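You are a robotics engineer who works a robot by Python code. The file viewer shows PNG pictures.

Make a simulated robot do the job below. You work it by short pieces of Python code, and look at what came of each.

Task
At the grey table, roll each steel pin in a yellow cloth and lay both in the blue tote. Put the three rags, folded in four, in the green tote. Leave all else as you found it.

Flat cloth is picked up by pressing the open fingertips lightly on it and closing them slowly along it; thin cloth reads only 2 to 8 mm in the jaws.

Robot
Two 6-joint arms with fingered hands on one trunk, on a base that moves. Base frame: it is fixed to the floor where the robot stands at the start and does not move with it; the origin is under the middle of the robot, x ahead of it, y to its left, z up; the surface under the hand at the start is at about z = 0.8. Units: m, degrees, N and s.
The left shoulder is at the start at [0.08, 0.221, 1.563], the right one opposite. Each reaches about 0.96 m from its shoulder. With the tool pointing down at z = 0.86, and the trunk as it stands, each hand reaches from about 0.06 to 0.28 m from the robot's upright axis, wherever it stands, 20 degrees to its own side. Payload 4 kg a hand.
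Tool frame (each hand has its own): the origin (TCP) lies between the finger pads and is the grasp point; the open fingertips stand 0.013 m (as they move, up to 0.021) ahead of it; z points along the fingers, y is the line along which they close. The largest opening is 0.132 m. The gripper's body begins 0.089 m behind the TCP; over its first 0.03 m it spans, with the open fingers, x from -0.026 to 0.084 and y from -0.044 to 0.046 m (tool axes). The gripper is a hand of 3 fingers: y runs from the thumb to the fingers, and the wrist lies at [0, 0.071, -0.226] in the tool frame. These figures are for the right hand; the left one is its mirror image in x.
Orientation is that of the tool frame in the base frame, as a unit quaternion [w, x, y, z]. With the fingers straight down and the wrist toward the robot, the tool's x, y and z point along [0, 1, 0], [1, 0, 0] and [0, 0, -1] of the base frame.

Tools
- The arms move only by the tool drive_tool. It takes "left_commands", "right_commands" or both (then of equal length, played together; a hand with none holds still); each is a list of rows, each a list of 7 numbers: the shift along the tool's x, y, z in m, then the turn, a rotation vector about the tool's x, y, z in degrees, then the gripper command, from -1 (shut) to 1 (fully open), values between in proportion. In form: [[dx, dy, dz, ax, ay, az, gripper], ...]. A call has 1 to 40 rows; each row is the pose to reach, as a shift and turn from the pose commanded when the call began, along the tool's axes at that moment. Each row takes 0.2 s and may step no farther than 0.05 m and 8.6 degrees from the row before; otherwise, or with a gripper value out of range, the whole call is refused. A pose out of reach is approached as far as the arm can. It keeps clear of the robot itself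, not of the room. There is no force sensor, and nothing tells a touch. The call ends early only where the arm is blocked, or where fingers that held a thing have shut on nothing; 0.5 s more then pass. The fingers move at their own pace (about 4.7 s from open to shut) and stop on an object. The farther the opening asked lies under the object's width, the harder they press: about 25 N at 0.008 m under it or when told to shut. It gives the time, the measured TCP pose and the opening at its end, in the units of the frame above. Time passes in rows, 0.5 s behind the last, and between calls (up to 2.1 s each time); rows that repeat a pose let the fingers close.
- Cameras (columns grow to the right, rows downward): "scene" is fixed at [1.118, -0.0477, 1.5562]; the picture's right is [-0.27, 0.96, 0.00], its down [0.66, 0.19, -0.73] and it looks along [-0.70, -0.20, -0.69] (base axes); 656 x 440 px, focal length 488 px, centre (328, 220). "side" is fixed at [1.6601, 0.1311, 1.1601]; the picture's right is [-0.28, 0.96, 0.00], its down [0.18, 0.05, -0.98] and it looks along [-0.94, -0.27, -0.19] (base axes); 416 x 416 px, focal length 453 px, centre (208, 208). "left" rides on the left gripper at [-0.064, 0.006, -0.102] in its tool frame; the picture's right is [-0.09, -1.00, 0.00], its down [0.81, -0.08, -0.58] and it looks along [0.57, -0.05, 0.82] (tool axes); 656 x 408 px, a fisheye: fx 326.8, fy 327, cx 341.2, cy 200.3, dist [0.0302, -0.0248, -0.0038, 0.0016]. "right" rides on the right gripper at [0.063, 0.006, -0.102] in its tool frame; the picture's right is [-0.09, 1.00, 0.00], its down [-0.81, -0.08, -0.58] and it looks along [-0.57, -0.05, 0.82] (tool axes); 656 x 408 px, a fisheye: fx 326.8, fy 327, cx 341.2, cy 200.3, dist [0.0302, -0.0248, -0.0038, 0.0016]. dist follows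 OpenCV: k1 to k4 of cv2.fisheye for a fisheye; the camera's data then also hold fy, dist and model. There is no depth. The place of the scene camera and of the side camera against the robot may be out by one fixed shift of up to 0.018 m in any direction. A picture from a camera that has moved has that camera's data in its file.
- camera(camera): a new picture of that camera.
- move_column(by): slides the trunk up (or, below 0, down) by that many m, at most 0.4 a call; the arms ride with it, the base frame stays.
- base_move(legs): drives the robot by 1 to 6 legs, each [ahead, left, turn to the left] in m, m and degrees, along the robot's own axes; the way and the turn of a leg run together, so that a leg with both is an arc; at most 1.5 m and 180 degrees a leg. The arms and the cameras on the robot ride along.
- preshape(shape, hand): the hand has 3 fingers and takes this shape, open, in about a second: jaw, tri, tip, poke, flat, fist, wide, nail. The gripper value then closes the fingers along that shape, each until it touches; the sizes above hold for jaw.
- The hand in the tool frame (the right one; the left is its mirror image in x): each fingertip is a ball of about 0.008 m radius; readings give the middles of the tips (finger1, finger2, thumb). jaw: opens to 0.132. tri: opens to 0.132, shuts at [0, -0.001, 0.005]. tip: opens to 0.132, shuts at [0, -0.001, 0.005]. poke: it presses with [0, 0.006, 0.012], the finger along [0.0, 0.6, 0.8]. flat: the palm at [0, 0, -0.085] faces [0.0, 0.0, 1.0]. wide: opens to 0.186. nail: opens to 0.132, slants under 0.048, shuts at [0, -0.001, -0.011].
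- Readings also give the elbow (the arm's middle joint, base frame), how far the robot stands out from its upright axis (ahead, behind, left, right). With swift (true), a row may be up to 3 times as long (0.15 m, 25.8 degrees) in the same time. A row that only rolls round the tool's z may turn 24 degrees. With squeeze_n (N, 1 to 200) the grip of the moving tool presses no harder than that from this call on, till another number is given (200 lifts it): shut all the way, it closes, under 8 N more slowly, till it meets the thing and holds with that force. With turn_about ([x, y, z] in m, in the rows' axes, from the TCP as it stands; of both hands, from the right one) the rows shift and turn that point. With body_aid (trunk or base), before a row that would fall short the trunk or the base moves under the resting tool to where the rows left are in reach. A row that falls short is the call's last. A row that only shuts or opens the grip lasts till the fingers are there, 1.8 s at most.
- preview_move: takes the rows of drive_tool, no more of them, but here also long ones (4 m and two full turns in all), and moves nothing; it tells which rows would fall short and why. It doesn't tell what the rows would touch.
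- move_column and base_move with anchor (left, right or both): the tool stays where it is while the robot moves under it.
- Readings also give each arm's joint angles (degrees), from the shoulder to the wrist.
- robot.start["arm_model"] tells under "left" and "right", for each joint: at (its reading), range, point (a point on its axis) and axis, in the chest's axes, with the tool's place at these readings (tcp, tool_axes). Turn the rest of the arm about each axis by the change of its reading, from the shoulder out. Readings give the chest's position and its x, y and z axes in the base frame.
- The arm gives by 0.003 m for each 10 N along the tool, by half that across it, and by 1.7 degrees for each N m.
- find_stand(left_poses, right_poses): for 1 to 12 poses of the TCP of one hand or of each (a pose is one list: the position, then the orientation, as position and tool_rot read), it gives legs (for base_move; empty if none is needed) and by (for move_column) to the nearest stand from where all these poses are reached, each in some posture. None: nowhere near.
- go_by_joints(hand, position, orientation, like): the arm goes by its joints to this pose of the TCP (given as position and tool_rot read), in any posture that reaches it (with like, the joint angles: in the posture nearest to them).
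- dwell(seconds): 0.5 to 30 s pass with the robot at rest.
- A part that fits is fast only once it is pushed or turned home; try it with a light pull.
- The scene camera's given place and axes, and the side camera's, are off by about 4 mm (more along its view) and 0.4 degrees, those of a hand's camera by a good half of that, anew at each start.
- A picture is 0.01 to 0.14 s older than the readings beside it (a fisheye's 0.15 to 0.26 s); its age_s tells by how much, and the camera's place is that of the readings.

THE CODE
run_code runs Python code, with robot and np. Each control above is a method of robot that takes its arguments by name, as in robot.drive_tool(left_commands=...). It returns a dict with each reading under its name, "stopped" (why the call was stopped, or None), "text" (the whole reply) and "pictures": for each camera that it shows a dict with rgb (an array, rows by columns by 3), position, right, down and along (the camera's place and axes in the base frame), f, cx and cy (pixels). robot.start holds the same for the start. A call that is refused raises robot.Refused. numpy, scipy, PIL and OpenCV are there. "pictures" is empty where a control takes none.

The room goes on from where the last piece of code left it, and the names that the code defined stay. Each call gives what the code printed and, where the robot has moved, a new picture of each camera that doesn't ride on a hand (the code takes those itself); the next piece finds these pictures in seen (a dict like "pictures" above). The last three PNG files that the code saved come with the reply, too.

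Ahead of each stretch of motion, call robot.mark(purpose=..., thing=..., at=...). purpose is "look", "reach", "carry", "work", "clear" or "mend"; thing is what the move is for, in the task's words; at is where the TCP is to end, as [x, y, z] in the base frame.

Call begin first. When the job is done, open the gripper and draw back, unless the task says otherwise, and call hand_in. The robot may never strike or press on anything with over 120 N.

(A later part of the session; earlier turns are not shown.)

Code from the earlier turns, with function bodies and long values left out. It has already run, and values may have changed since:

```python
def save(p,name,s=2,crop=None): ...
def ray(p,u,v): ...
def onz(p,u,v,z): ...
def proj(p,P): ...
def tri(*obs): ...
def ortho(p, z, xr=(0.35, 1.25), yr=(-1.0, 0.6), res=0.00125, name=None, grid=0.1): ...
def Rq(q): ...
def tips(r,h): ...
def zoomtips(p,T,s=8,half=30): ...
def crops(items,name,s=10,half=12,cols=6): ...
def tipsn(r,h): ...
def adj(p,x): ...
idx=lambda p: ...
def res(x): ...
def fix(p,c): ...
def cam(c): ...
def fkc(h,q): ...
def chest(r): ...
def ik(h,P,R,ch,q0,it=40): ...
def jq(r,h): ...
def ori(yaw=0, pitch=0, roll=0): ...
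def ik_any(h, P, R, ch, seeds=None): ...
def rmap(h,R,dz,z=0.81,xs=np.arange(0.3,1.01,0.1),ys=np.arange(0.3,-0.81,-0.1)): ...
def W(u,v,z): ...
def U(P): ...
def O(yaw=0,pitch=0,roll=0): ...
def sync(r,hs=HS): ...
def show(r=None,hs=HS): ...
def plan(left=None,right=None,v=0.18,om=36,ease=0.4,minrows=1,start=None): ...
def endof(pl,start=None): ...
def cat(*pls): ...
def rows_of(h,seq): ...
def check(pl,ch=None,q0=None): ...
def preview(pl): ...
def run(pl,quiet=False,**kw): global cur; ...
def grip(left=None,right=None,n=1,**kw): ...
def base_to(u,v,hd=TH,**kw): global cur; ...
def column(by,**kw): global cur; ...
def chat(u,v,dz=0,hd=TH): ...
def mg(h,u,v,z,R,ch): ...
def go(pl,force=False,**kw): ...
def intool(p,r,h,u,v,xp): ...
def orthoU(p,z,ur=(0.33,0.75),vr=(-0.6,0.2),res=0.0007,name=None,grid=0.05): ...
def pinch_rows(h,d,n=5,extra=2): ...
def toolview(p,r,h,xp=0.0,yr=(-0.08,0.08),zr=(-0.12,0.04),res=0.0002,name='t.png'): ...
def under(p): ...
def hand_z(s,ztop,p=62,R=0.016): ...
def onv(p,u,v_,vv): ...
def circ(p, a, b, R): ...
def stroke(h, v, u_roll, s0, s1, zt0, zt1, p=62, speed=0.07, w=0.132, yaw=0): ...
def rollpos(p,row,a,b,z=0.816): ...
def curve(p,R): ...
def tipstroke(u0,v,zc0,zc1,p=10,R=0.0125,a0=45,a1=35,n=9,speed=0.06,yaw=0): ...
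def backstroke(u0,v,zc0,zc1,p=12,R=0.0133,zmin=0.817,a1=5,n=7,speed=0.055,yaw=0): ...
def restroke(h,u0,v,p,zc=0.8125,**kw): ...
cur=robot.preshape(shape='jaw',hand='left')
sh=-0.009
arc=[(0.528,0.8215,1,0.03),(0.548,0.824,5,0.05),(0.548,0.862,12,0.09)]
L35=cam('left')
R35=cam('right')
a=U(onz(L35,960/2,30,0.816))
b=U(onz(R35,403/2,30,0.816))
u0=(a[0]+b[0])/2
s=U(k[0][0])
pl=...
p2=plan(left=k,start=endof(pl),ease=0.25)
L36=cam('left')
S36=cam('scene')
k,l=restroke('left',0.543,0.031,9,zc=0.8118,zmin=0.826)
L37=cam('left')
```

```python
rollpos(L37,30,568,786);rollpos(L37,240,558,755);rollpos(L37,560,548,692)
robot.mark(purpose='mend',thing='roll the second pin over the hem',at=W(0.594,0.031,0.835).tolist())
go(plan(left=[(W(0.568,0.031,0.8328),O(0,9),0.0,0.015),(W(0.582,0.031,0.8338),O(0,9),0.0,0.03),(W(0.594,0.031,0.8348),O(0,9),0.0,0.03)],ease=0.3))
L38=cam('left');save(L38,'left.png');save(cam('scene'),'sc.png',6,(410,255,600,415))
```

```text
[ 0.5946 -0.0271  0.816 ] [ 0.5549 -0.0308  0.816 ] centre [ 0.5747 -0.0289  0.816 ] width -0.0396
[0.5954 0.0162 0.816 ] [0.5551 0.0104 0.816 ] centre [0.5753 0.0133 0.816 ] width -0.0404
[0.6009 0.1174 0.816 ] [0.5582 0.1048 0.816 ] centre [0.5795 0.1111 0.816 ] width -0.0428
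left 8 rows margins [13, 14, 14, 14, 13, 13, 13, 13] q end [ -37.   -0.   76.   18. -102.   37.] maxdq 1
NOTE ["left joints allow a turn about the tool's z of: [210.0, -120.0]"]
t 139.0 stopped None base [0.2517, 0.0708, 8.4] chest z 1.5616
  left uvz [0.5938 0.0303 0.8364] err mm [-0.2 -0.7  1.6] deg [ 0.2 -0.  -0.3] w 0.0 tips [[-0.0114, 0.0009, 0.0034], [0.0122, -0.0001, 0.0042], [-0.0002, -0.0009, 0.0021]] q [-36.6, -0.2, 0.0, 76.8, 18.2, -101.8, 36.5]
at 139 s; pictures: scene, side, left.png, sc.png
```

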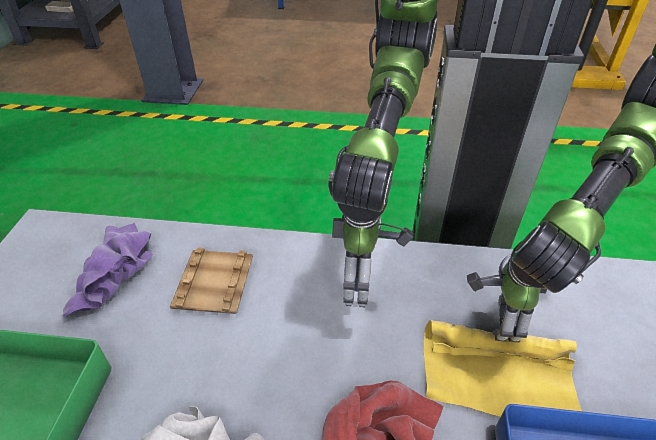

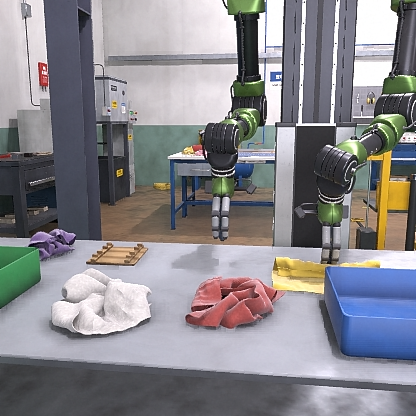

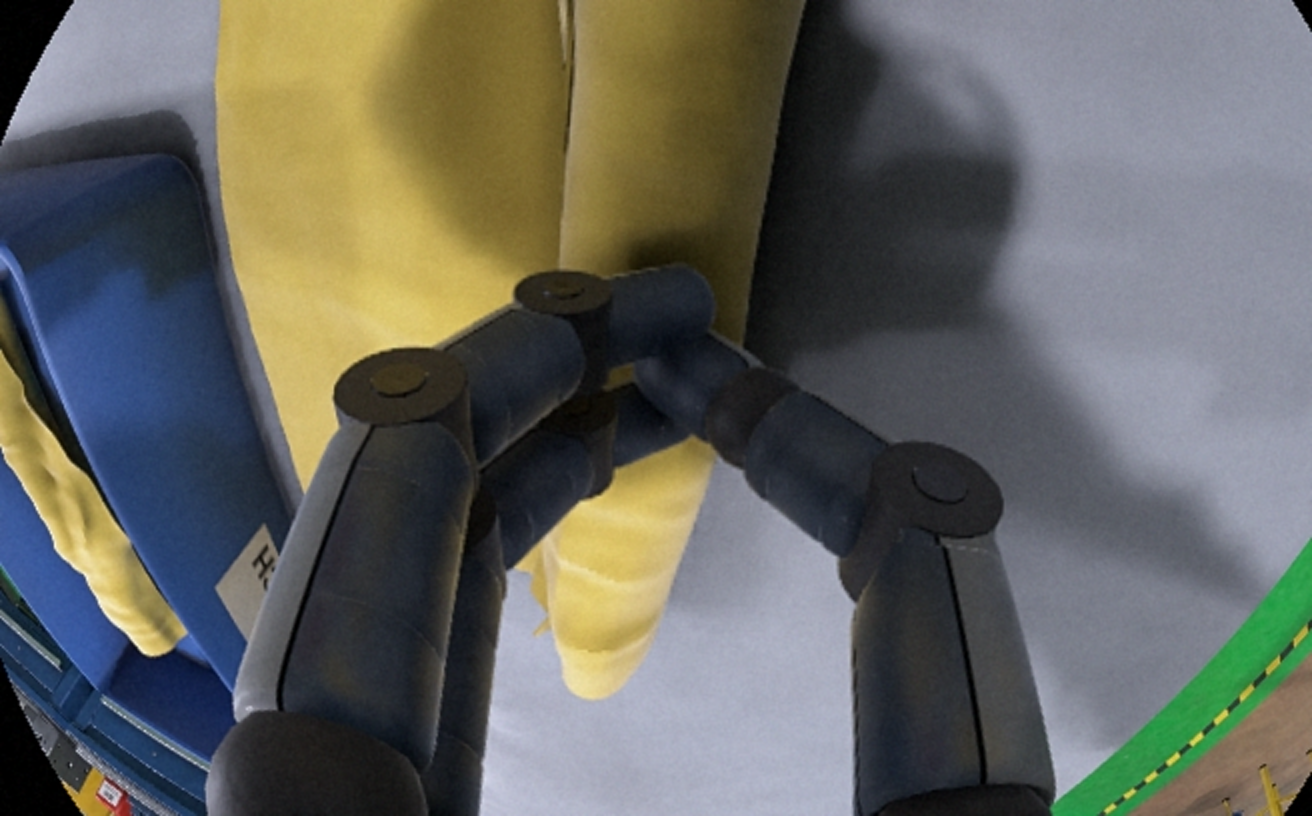

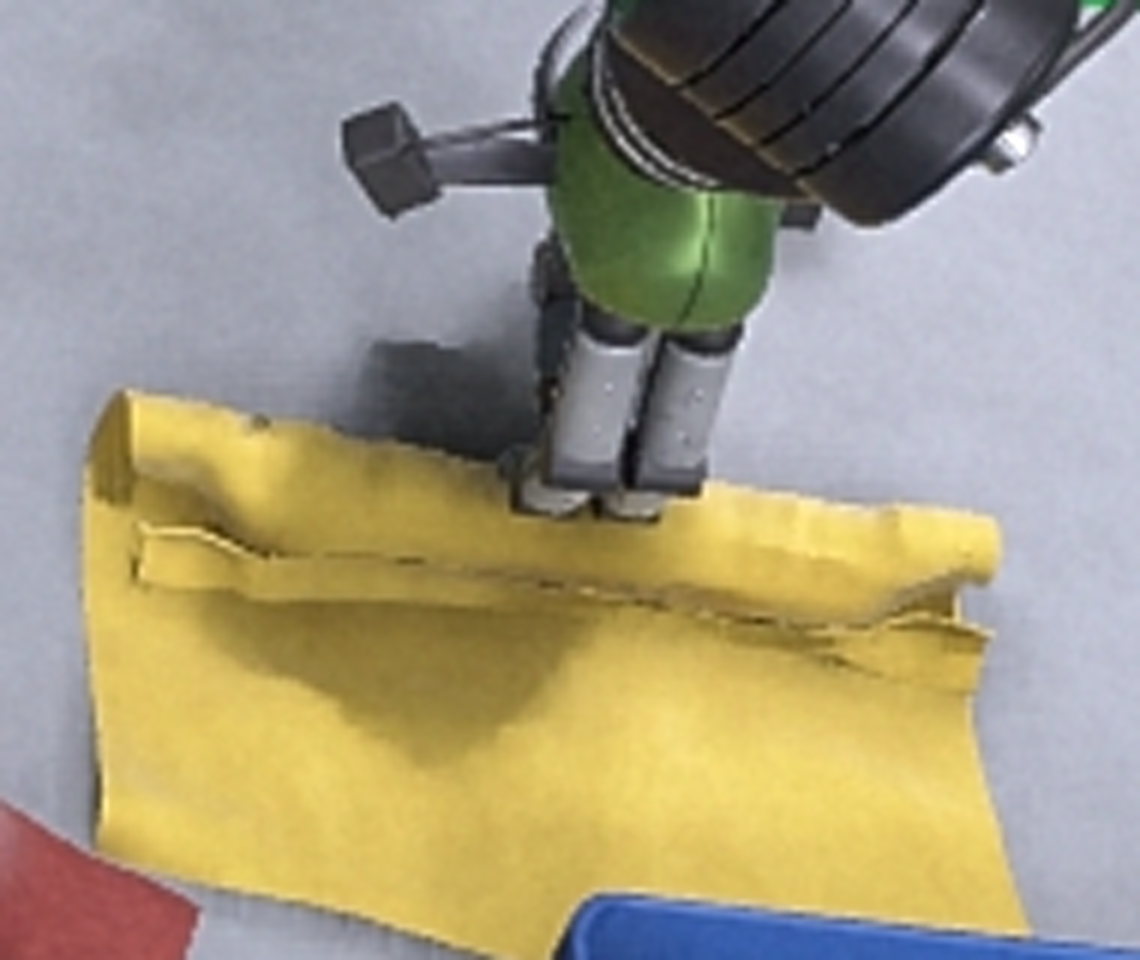

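```python
rollpos(L38,30,575,797);rollpos(L38,240,561,760);rollpos(L38,560,548,692)
ch=chest(cur);ch=(ch[0]+[0.003,0,-0.0015],ch[1])
for u in (0.42,0.44,0.46,0.48):
    print(u,[mg('left',u,0.031,0.822,O(0,p),ch) for p in (0,-6,-10,-14,-18)])
save(cam('side'),'side.png',8,(265,235,395,300))
```

```text
[ 0.62   -0.0271  0.816 ] [ 0.5802 -0.031   0.816 ] centre [ 0.6001 -0.029   0.816 ] width -0.0399
[0.6216 0.0158 0.816 ] [0.5813 0.0099 0.816 ] centre [0.6014 0.0128 0.816 ] width -0.0403
[0.6277 0.1163 0.816 ] [0.5853 0.1038 0.816 ] centre [0.6065 0.11   0.816 ] width -0.0424
0.42 [18, 13, 10, 7, 4]
0.44 [16, 11, 8, 5, 3]
0.46 [14, 9, 7, 4, 2]
0.48 [13, 8, 5, 3, 1]
at 139 s; pictures: side.png
```

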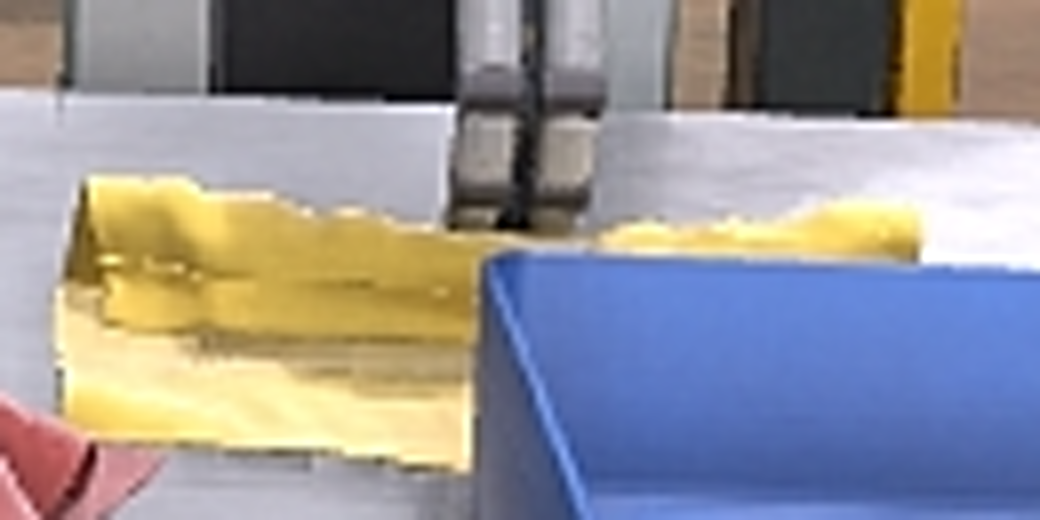

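```python
robot.mark(purpose='mend',thing='grip the half-rolled second pin',at=W(0.60,0.031,0.82).tolist())
RL=O(-2.5,17)
pl=plan(left=[(W(0.592,0.031,0.85),O(-1,12),0.05,0.025),(W(0.594,0.031,0.846),O(-2.5,17),0.05,0.006),(W(0.600,0.031,0.823),RL,0.05,0.05)],ease=0.3)
pl['left']+=[(W(0.6005,0.031,0.823-0.001*i),RL,0.0) for i in (1,2,3,3.7,3.7)]
go(pl,squeeze_n=25)
L39=cam('left');save(L39,'left.png');save(cam('scene'),'sc.png',6,(410,255,600,415))
```

```text
left 16 rows margins [13, 12, 12, 12, 13, 15, 16, 17, 18, 20, 21, 21, 21, 21, 21, 21] q end [-39.  -3.  77.  14. -93.  36.] maxdq 3
NOTE ["left joints allow a turn about the tool's z of: [210.0, -110.0]"]
t 142.7 stopped None base [0.2517, 0.0708, 8.4] chest z 1.5617
  left uvz [0.6014 0.0302 0.8216] err mm [ 0.9 -0.8  2.3] deg [-0.1 -0.   0.1] w 0.022 tips [[-0.0124, 0.019, 0.0067], [0.0124, 0.0187, 0.0068], [0.0003, -0.0236, 0.0041]] q [-39.0, -2.6, 0.0, 77.3, 13.7, -93.2, 35.5]
at 143 s; pictures: scene, side, left.png, sc.png
```

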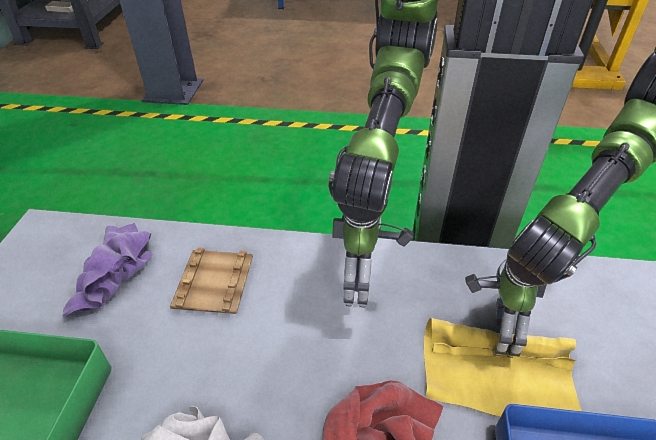

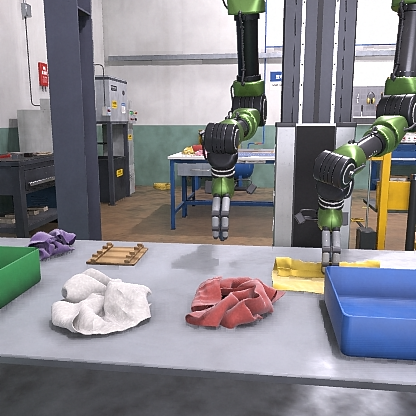

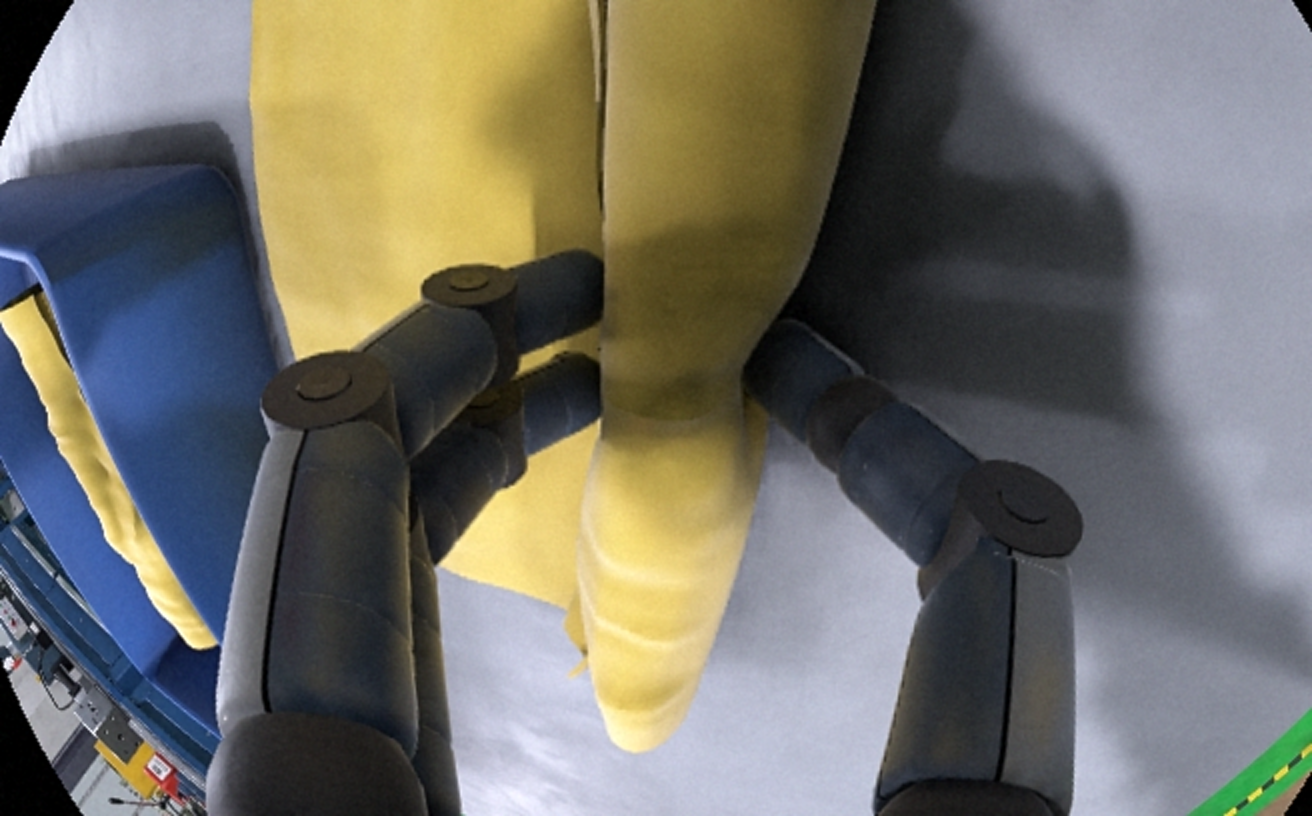

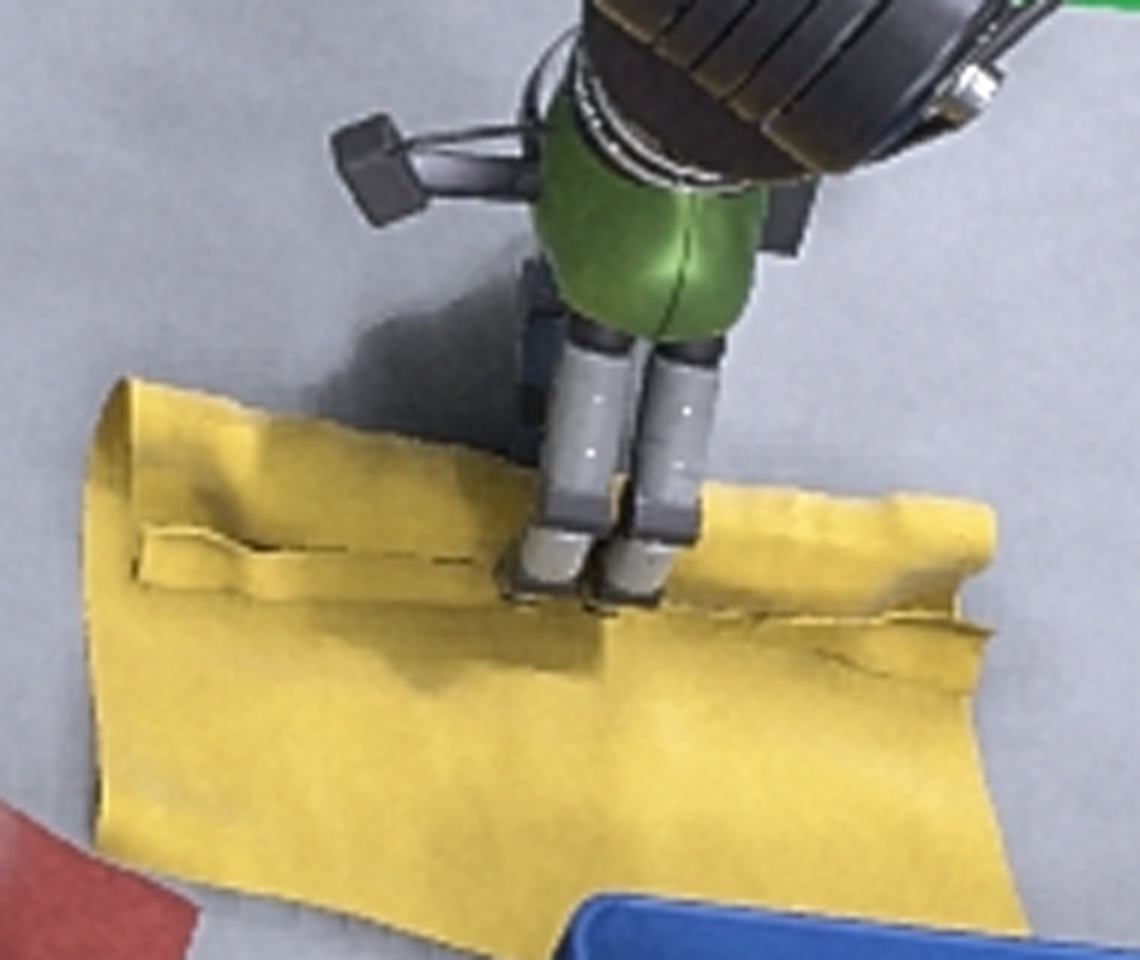

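```python
robot.mark(purpose='mend',thing='draw the roll back and turn it over the hem',at=W(0.44,0.031,0.822).tolist())
pl=plan(left=[(W(0.56,0.031,0.8208),O(-2,15),0.0,0.08),(W(0.47,0.031,0.8205),O(0,0),0.0,0.08),(W(0.435,0.031,0.8215),O(0,-9),0.0,0.06),(W(0.437,0.031,0.8225),O(0,-18),0.0,0.05)],om=18)
go(pl)
L40=cam('left');save(L40,'left.png');save(cam('scene'),'sc.png',6,(410,215,600,375));save(cam('side'),'side.png',8,(265,225,395,290))
```

```text
left 16 rows margins [21, 21, 21, 20, 18, 17, 16, 15, 14, 13, 12, 10, 8, 5, 4, 3] q end [ -42.   -3.   70.   38. -111.   42.] maxdq 3
NOTE ["left joints allow a turn about the tool's z of: [10.0, -120.0]"]
t 146.4 stopped None base [0.2517, 0.0708, 8.4] chest z 1.5616
  left uvz [0.4374 0.0305 0.8225] err mm [ 0.4 -0.5  0. ] deg [ 0.1 -0.3 -0.1] w 0.0223 tips [[-0.0113, 0.0182, 0.0057], [0.0116, 0.0181, 0.0063], [0.0004, -0.0219, 0.0035]] q [-42.4, -3.0, 0.0, 69.9, 37.9, -111.2, 42.0]
at 146 s; pictures: scene, side, left.png, sc.png, side.png
```

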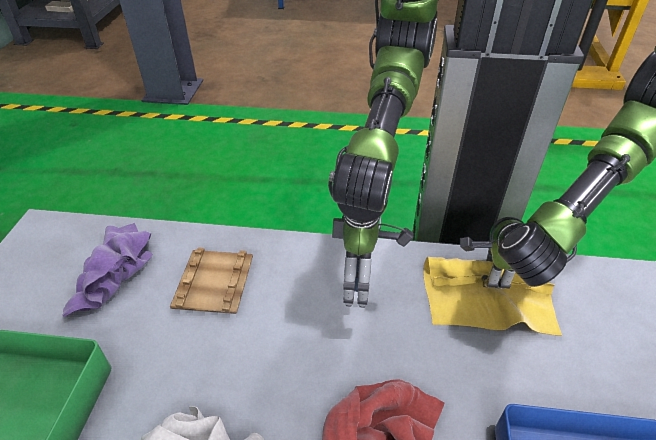

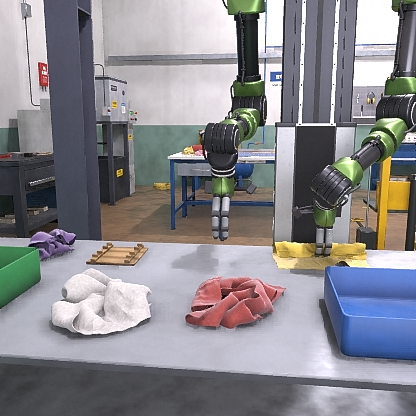

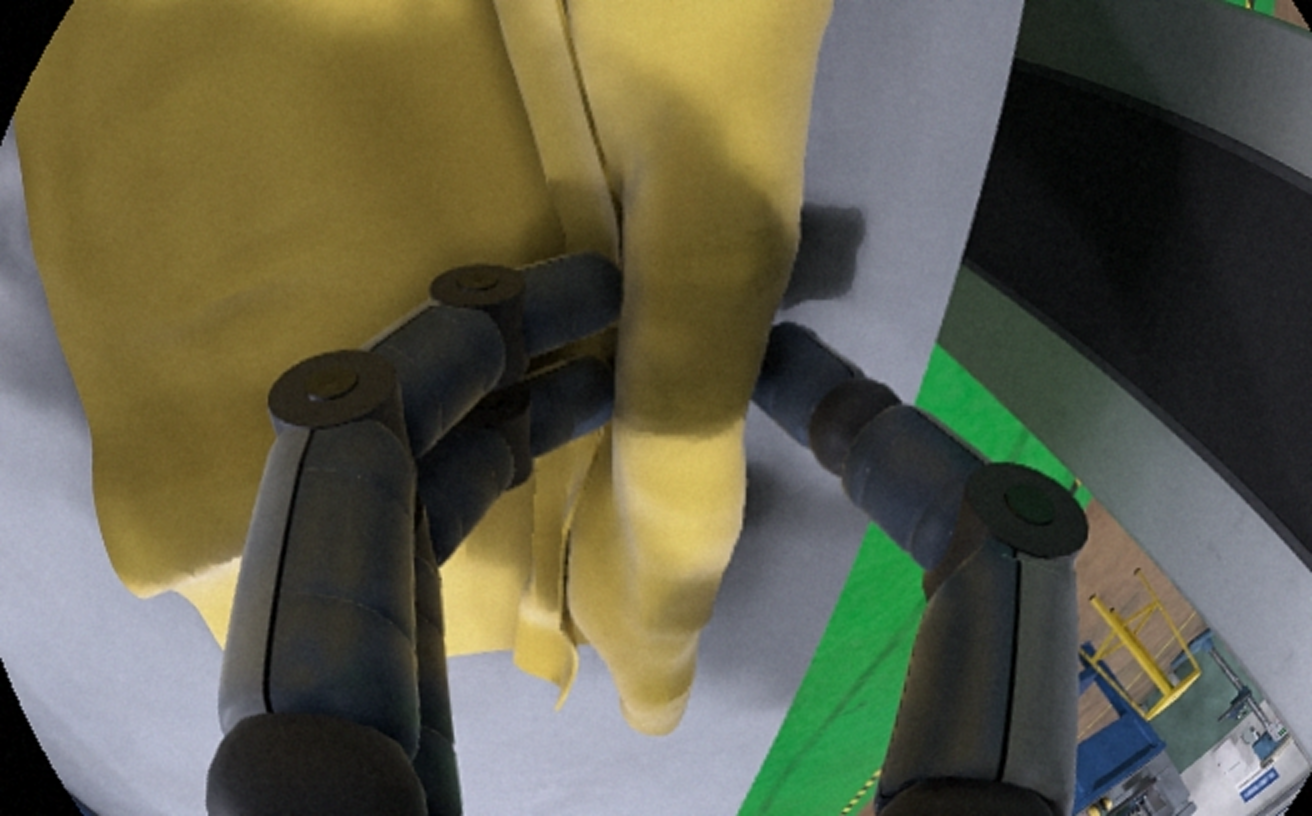

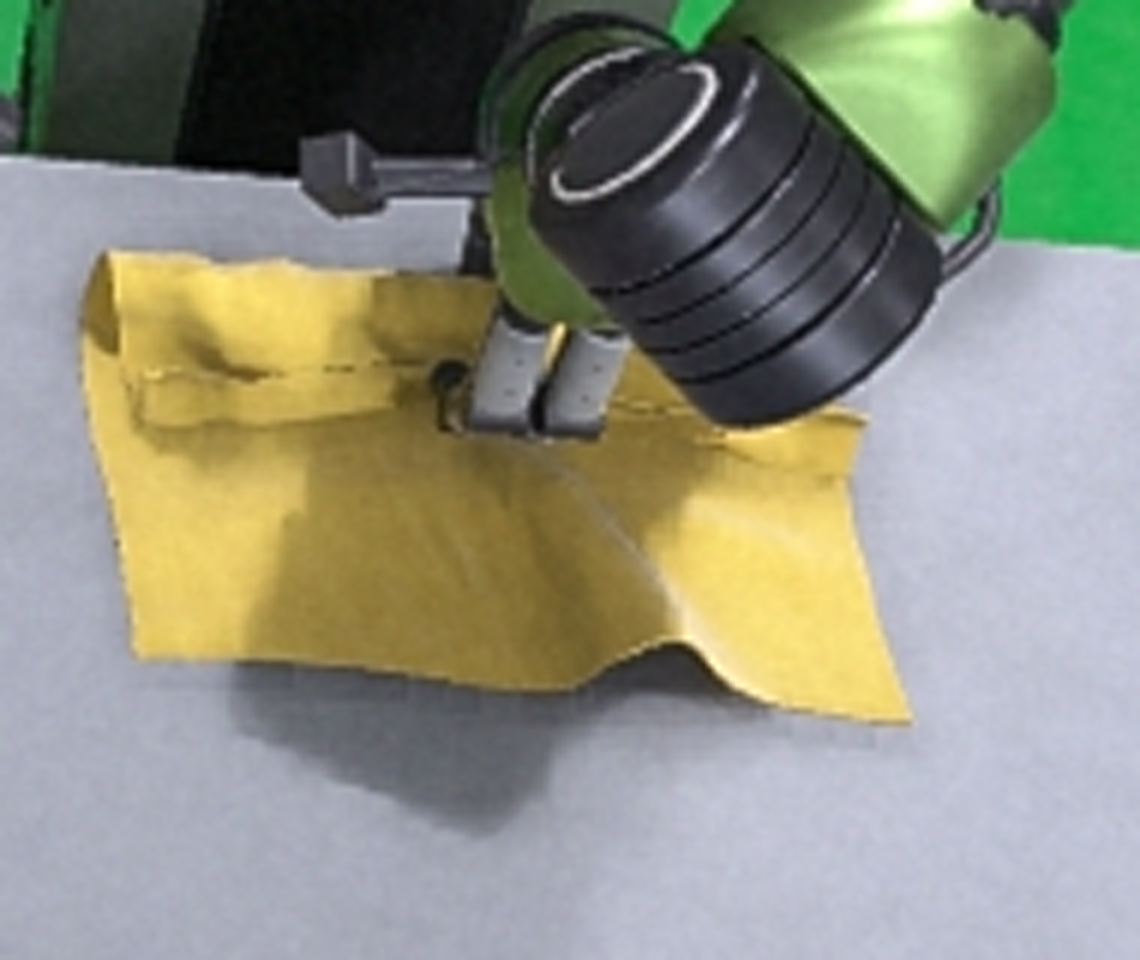

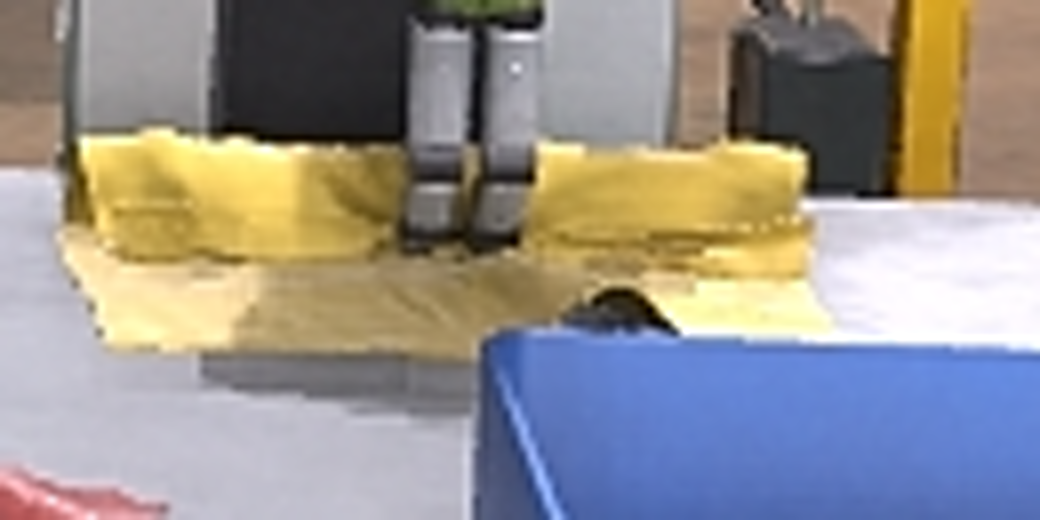

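```python
def thumb_tcp(Tu,Tz,p,w,v):
    R=O(0,p);return W(Tu,v,Tz)-R@np.array([0,-(w/2+0.009),0.004])
seq=[]
for i,(p,w) in enumerate(((-16,0.0285),(-13,0.034),(-10,0.039),(-8,0.04))):
    seq.append((thumb_tcp(0.4165+0.0003*i,0.8258,p,w,0.031),O(0,p),0.04))
for f in (0.06,0.18,0.33,0.5,0.67,0.82,0.94,1.0):
    al=np.radians(62-70*f);uc=0.4335+0.0213*np.radians(70*f);p=-8+6*f
    seq.append((thumb_tcp(uc-0.0185*np.sin(al),0.8165+0.0185*np.cos(al),p,0.04,0.031),O(0,p),0.04))
print([U(s[0])[[0,2]].round(4).tolist() for s in seq])
robot.mark(purpose='work',thing='roll the second pin in the yellow cloth',at=seq[-1][0].tolist())
go({'left':seq})
L41=cam('left');save(L41,'left.png');save(cam('scene'),'sc.png',6,(410,215,600,375));save(cam('side'),'side.png',8,(265,225,395,290))
```

```text
[[0.44, 0.8232], [0.443, 0.8238], [0.4459, 0.8248], [0.4467, 0.8257], [0.4487, 0.8265], [0.4534, 0.829], [0.4597, 0.8318], [0.4674, 0.8344], [0.4753, 0.8363], [0.4825, 0.8374], [0.4883, 0.8378], [0.4912, 0.8378]]
left 12 rows margins [4, 6, 7, 8, 8, 8, 8, 8, 8, 8, 8, 8] q end [ -43.   -7.   82.   29. -107.   44.] maxdq 3
NOTE ["left joints allow a turn about the tool's z of: [30.0, -120.0]"]
t 149.4 stopped None base [0.2517, 0.0708, 8.3] chest z 1.5617
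  left uvz [0.492  0.0306 0.8409] err mm [ 0.8 -0.4  3.1] deg [-0.1  0.5 -0.1] w 0.0396 tips [[-0.0127, 0.0273, 0.0047], [0.0132, 0.0279, 0.0051], [-0.0006, -0.0274, 0.0034]] q [-42.5, -6.5, 0.0, 82.2, 28.7, -107.3, 43.5]
at 151 s; pictures: scene, side, left.png, sc.png, side.png
```

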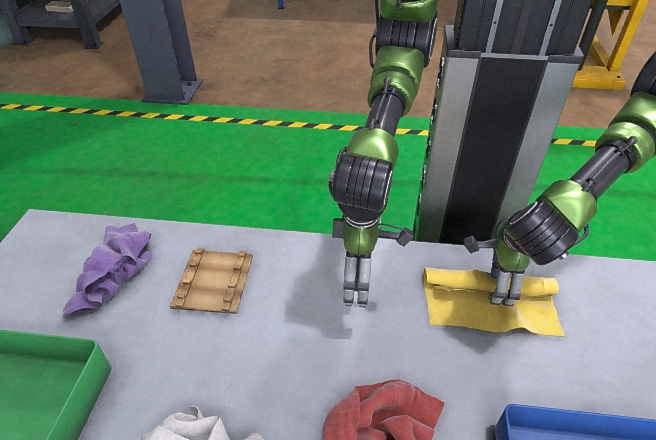

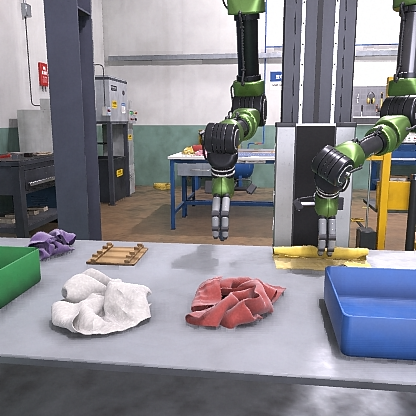

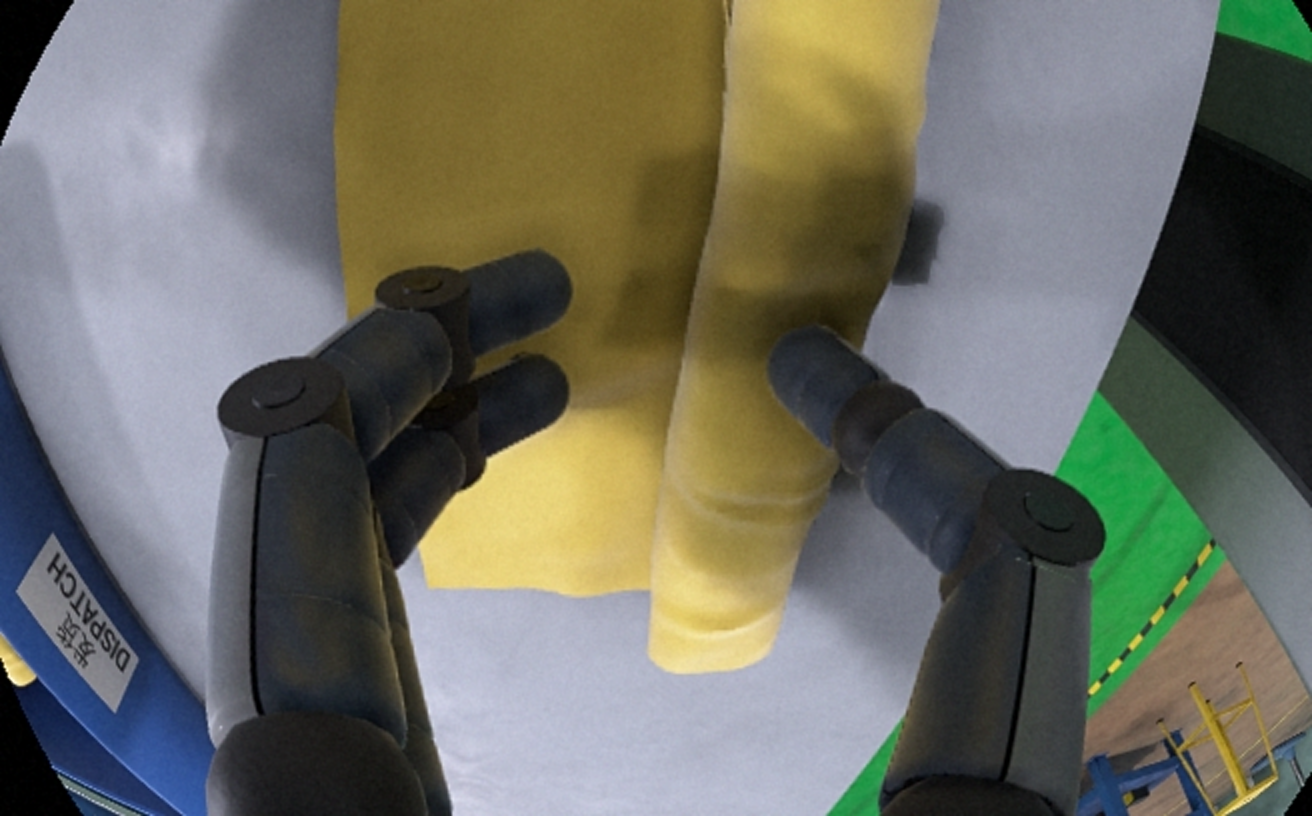

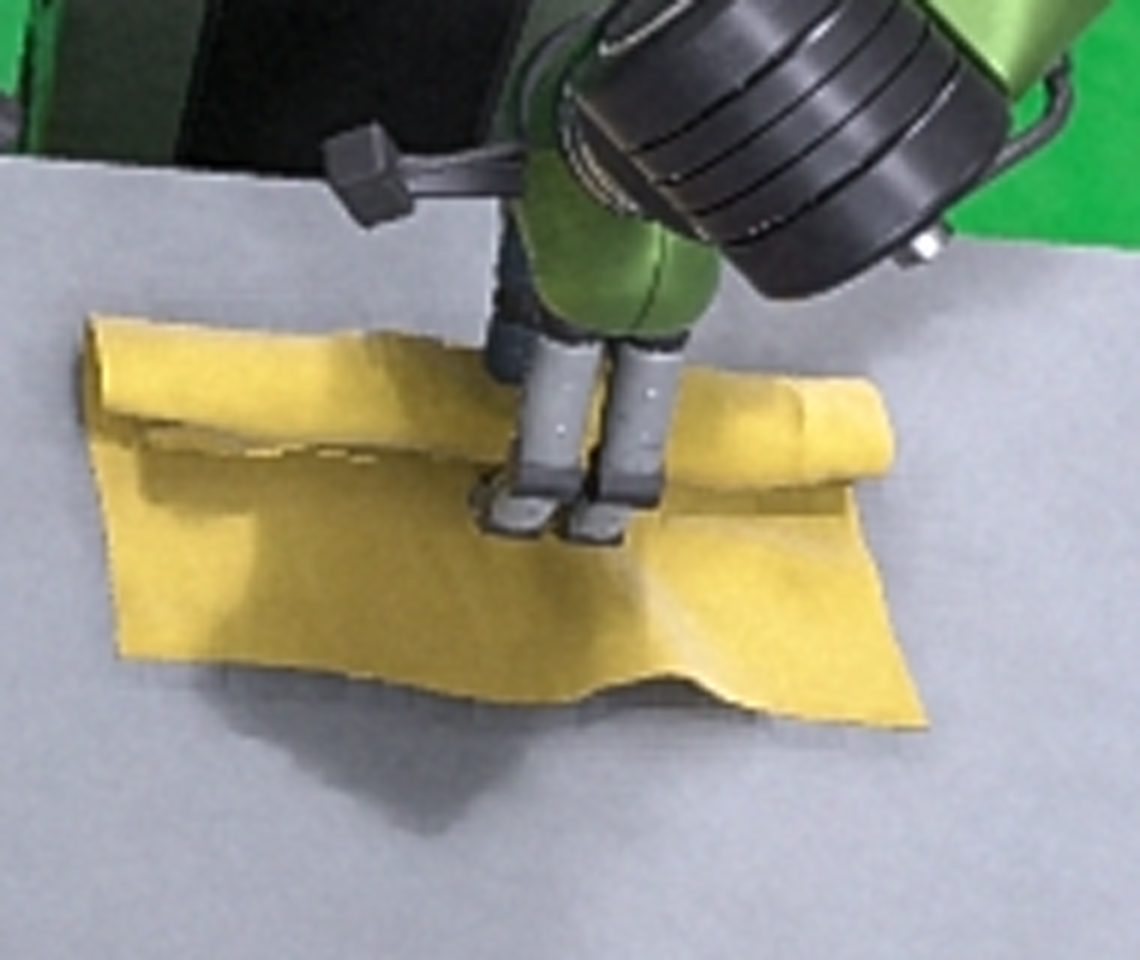

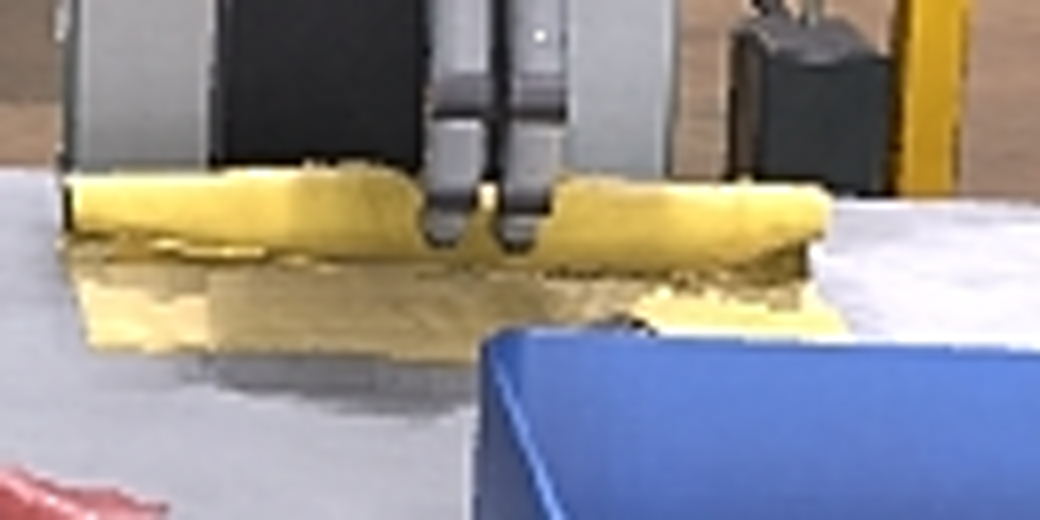

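```python
rollpos(L41,40,728,932);rollpos(L41,260,702,900);rollpos(L41,550,654,800)
S41=cam('scene');print('far edge',[U(onz(S41,410+a/6,215+b/6,0.803)).round(3).tolist() for a,b in ((120,657),(520,703),(928,728))])
k,l=backstroke(0.461,0.031,0.8135,0.8140,p=9);s=U(k[0][0]);print(l,[U(kk[0])[[0,2]].round(4).tolist() for kk in k])
pre=[(W(0.482,0.031,0.856),O(0,2),0.0,0.04),(W(0.44,0.031,0.856),O(0,7),0.0,0.06),(W(s[0]-0.004,0.031,0.843),O(0,9),0.0,0.06),(W(s[0]-0.009,0.031,0.823),O(0,9),0.0,0.07)]
go(plan(left=pre+k,ease=0.3))
L42=cam('left');save(L42,'left.png');save(cam('scene'),'sc.png',6,(410,215,600,375))
```

```text
[ 0.4857 -0.0269  0.816 ] [ 0.4462 -0.0336  0.816 ] centre [ 0.466  -0.0302  0.816 ] width -0.0395
[0.4858 0.0184 0.816 ] [0.4426 0.0141 0.816 ] centre [0.4642 0.0163 0.816 ] width -0.0432
[0.4898 0.1073 0.816 ] [0.4469 0.106  0.816 ] centre [0.4683 0.1066 0.816 ] width -0.043
far edge [[0.567, -0.092, 0.803], [0.569, 0.028, 0.803], [0.564, 0.148, 0.803]]
0.0396977510251698 [[0.4282, 0.8169], [0.4397, 0.8215], [0.4511, 0.8261], [0.4626, 0.8307], [0.4743, 0.8349], [0.4871, 0.8374], [0.5003, 0.8379]]
left 19 rows margins [8, 8, 8, 10, 12, 14, 17, 20, 23, 25, 25, 24, 22, 21, 19, 18, 17, 16, 16] q end [-48. -11.  88.  23. -98.  47.] maxdq 3
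NOTE ["left joints allow a turn about the tool's z of: [230.0, -100.0]"]
t 155.4 stopped None base [0.2517, 0.0708, 8.3] chest z 1.5616
  left uvz [0.5002 0.031  0.8381] err mm [-0.1  0.   0.2] deg [ 0.1  0.2 -0. ] w 0.0 tips [[-0.0122, 0.0015, 0.003], [0.011, 0.0003, 0.0026], [0.0001, -0.0008, 0.0025]] q [-47.4, -10.8, 0.0, 87.8, 22.7, -98.5, 46.9]
at 155 s; pictures: scene, side, left.png, sc.png
```

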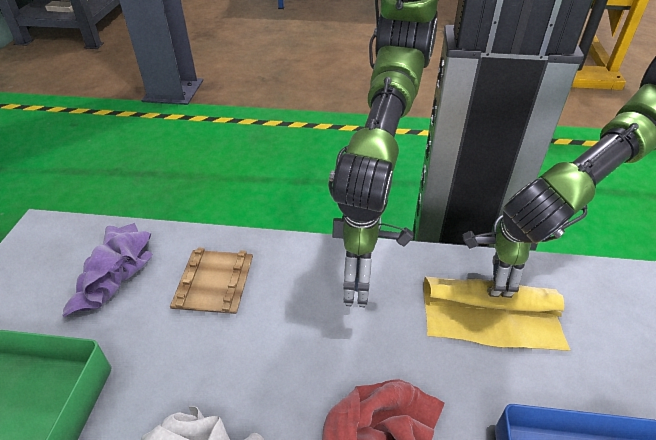

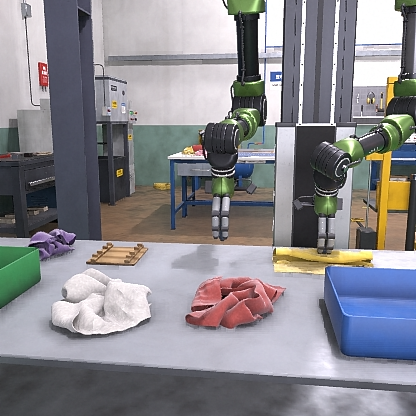

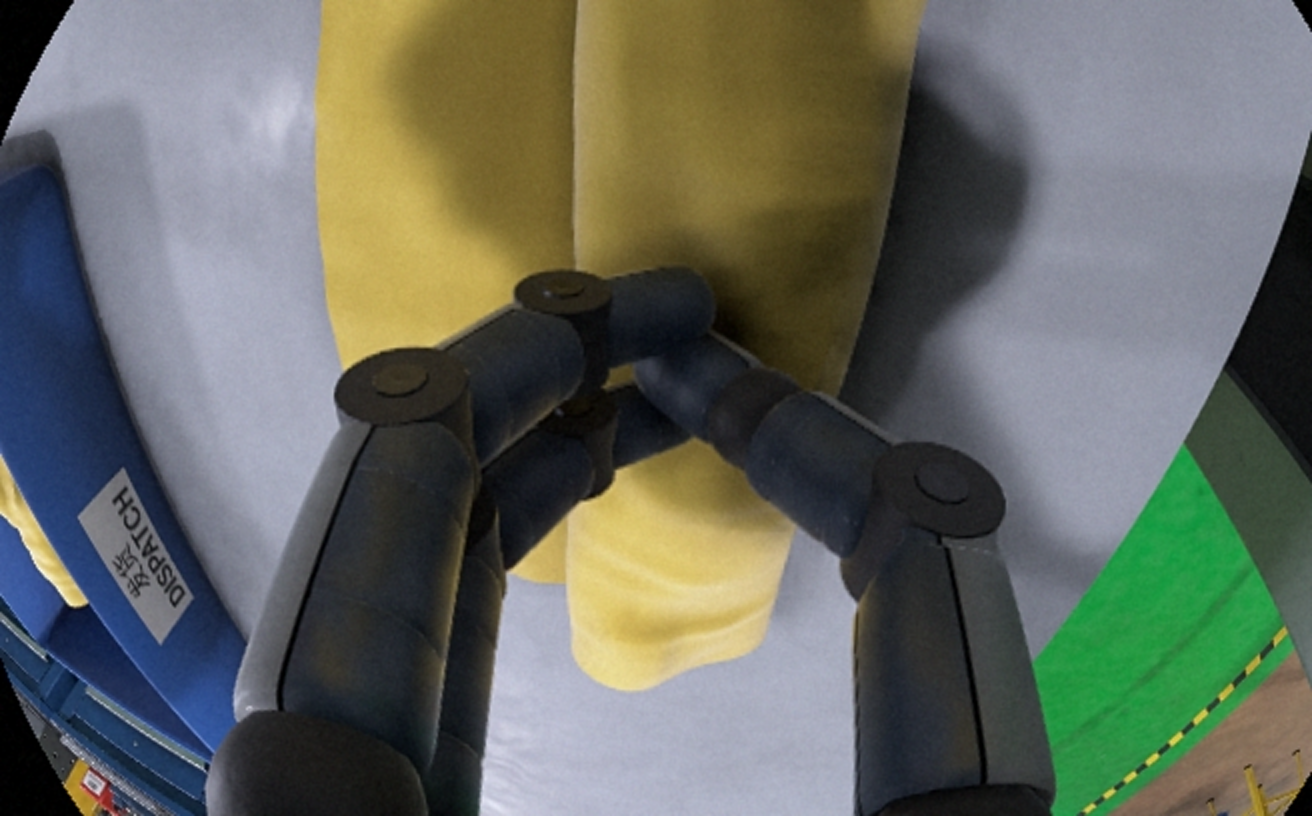

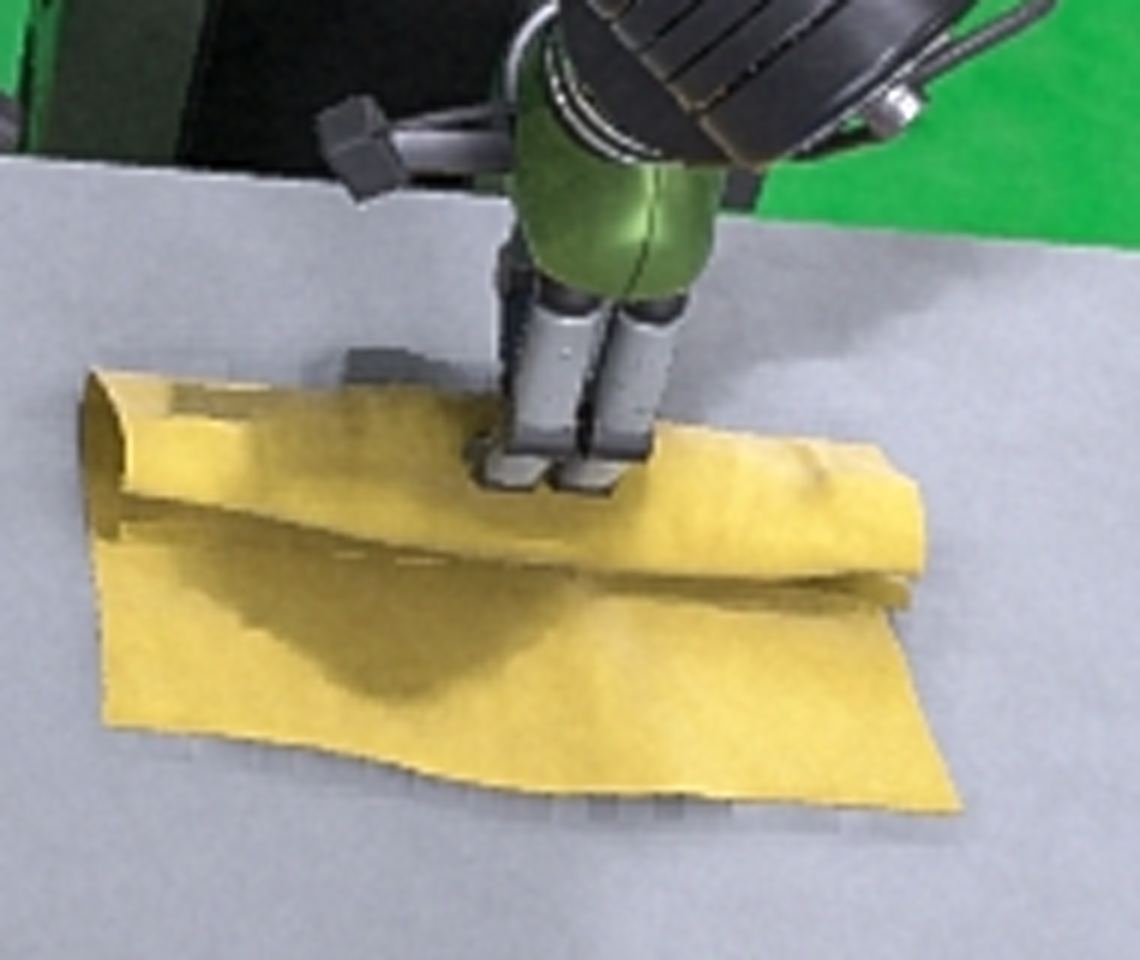

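```python
rollpos(L42,40,576,918);rollpos(L42,240,575,884);rollpos(L42,560,567,788)
def thumbstroke(uc,v,zc=0.8162,w=0.07,p0=8,p1=0,a0=100,a1=-8,Rc=0.0185,n=8,speed=0.05):
    keys=[]
    for f in np.linspace(0,1,n):
        a=a0+(a1-a0)*f;al=np.radians(a);c=uc+0.0213*np.radians(a0-a);p=p0+(p1-p0)*f
        keys.append((thumb_tcp(c-Rc*np.sin(al),zc+Rc*np.cos(al),p,w,v),O(0,p),w,speed))
    return keys,0.0213*np.radians(a0-a1)
k,l=thumbstroke(0.511,0.031);print(l,[U(kk[0])[[0,2]].round(4).tolist() for kk in k])
robot.mark(purpose='mend',thing='take up the slack and roll the second pin on',at=k[-1][0].tolist())
pre=[(W(0.498,0.031,0.856),O(0,9),0.07,0.02),(W(0.494,0.031,0.857),O(0,8),0.07,0.003),(thumb_tcp(0.450,0.815,8,0.07,0.031),O(0,8),0.07,0.06),(thumb_tcp(0.46,0.8115,8,0.07,0.031),O(0,8),0.07,0.05)]
go(plan(left=pre+k,ease=0.3))
L43=cam('left');save(L43,'left.png');save(cam('scene'),'sc.png',6,(410,235,600,395))
```

```text
[ 0.5269 -0.0243  0.816 ] [ 0.4653 -0.0328  0.816 ] centre [ 0.4961 -0.0286  0.816 ] width -0.0616
[0.5255 0.0167 0.816 ] [0.4637 0.0066 0.816 ] centre [0.4946 0.0116 0.816 ] width -0.0619
[0.5283 0.1169 0.816 ] [0.4653 0.0997 0.816 ] centre [0.4968 0.1083 0.816 ] width -0.063
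0.04014955411287756 [[0.5358, 0.8231], [0.5415, 0.8272], [0.5486, 0.8311], [0.5568, 0.8346], [0.5662, 0.8373], [0.5763, 0.839], [0.5869, 0.8394], [0.5977, 0.8385]]
left 27 rows margins [16, 15, 14, 14, 13, 13, 13, 13, 13, 13, 13, 13, 13, 16, 18, 18, 17, 17, 16, 15, 12, 10, 9, 8, 7, 6, 6] q end [ -33.    6.   69.   22. -108.   34.] maxdq 3
NOTE ["left joints allow a turn about the tool's z of: [210.0, -130.0]"]
t 161.4 stopped None base [0.2517, 0.0708, 8.4] chest z 1.5617
  left uvz [0.5968 0.0307 0.8408] err mm [-0.9 -0.3  2.3] deg [ 0.1  0.6 -0. ] w 0.0716 tips [[-0.0127, 0.0434, 0.0049], [0.0119, 0.0433, 0.0042], [-0.0001, -0.0451, 0.0041]] q [-32.8, 5.7, 0.0, 69.1, 22.0, -109.1, 33.9]
at 162 s; pictures: scene, side, left.png, sc.png
```

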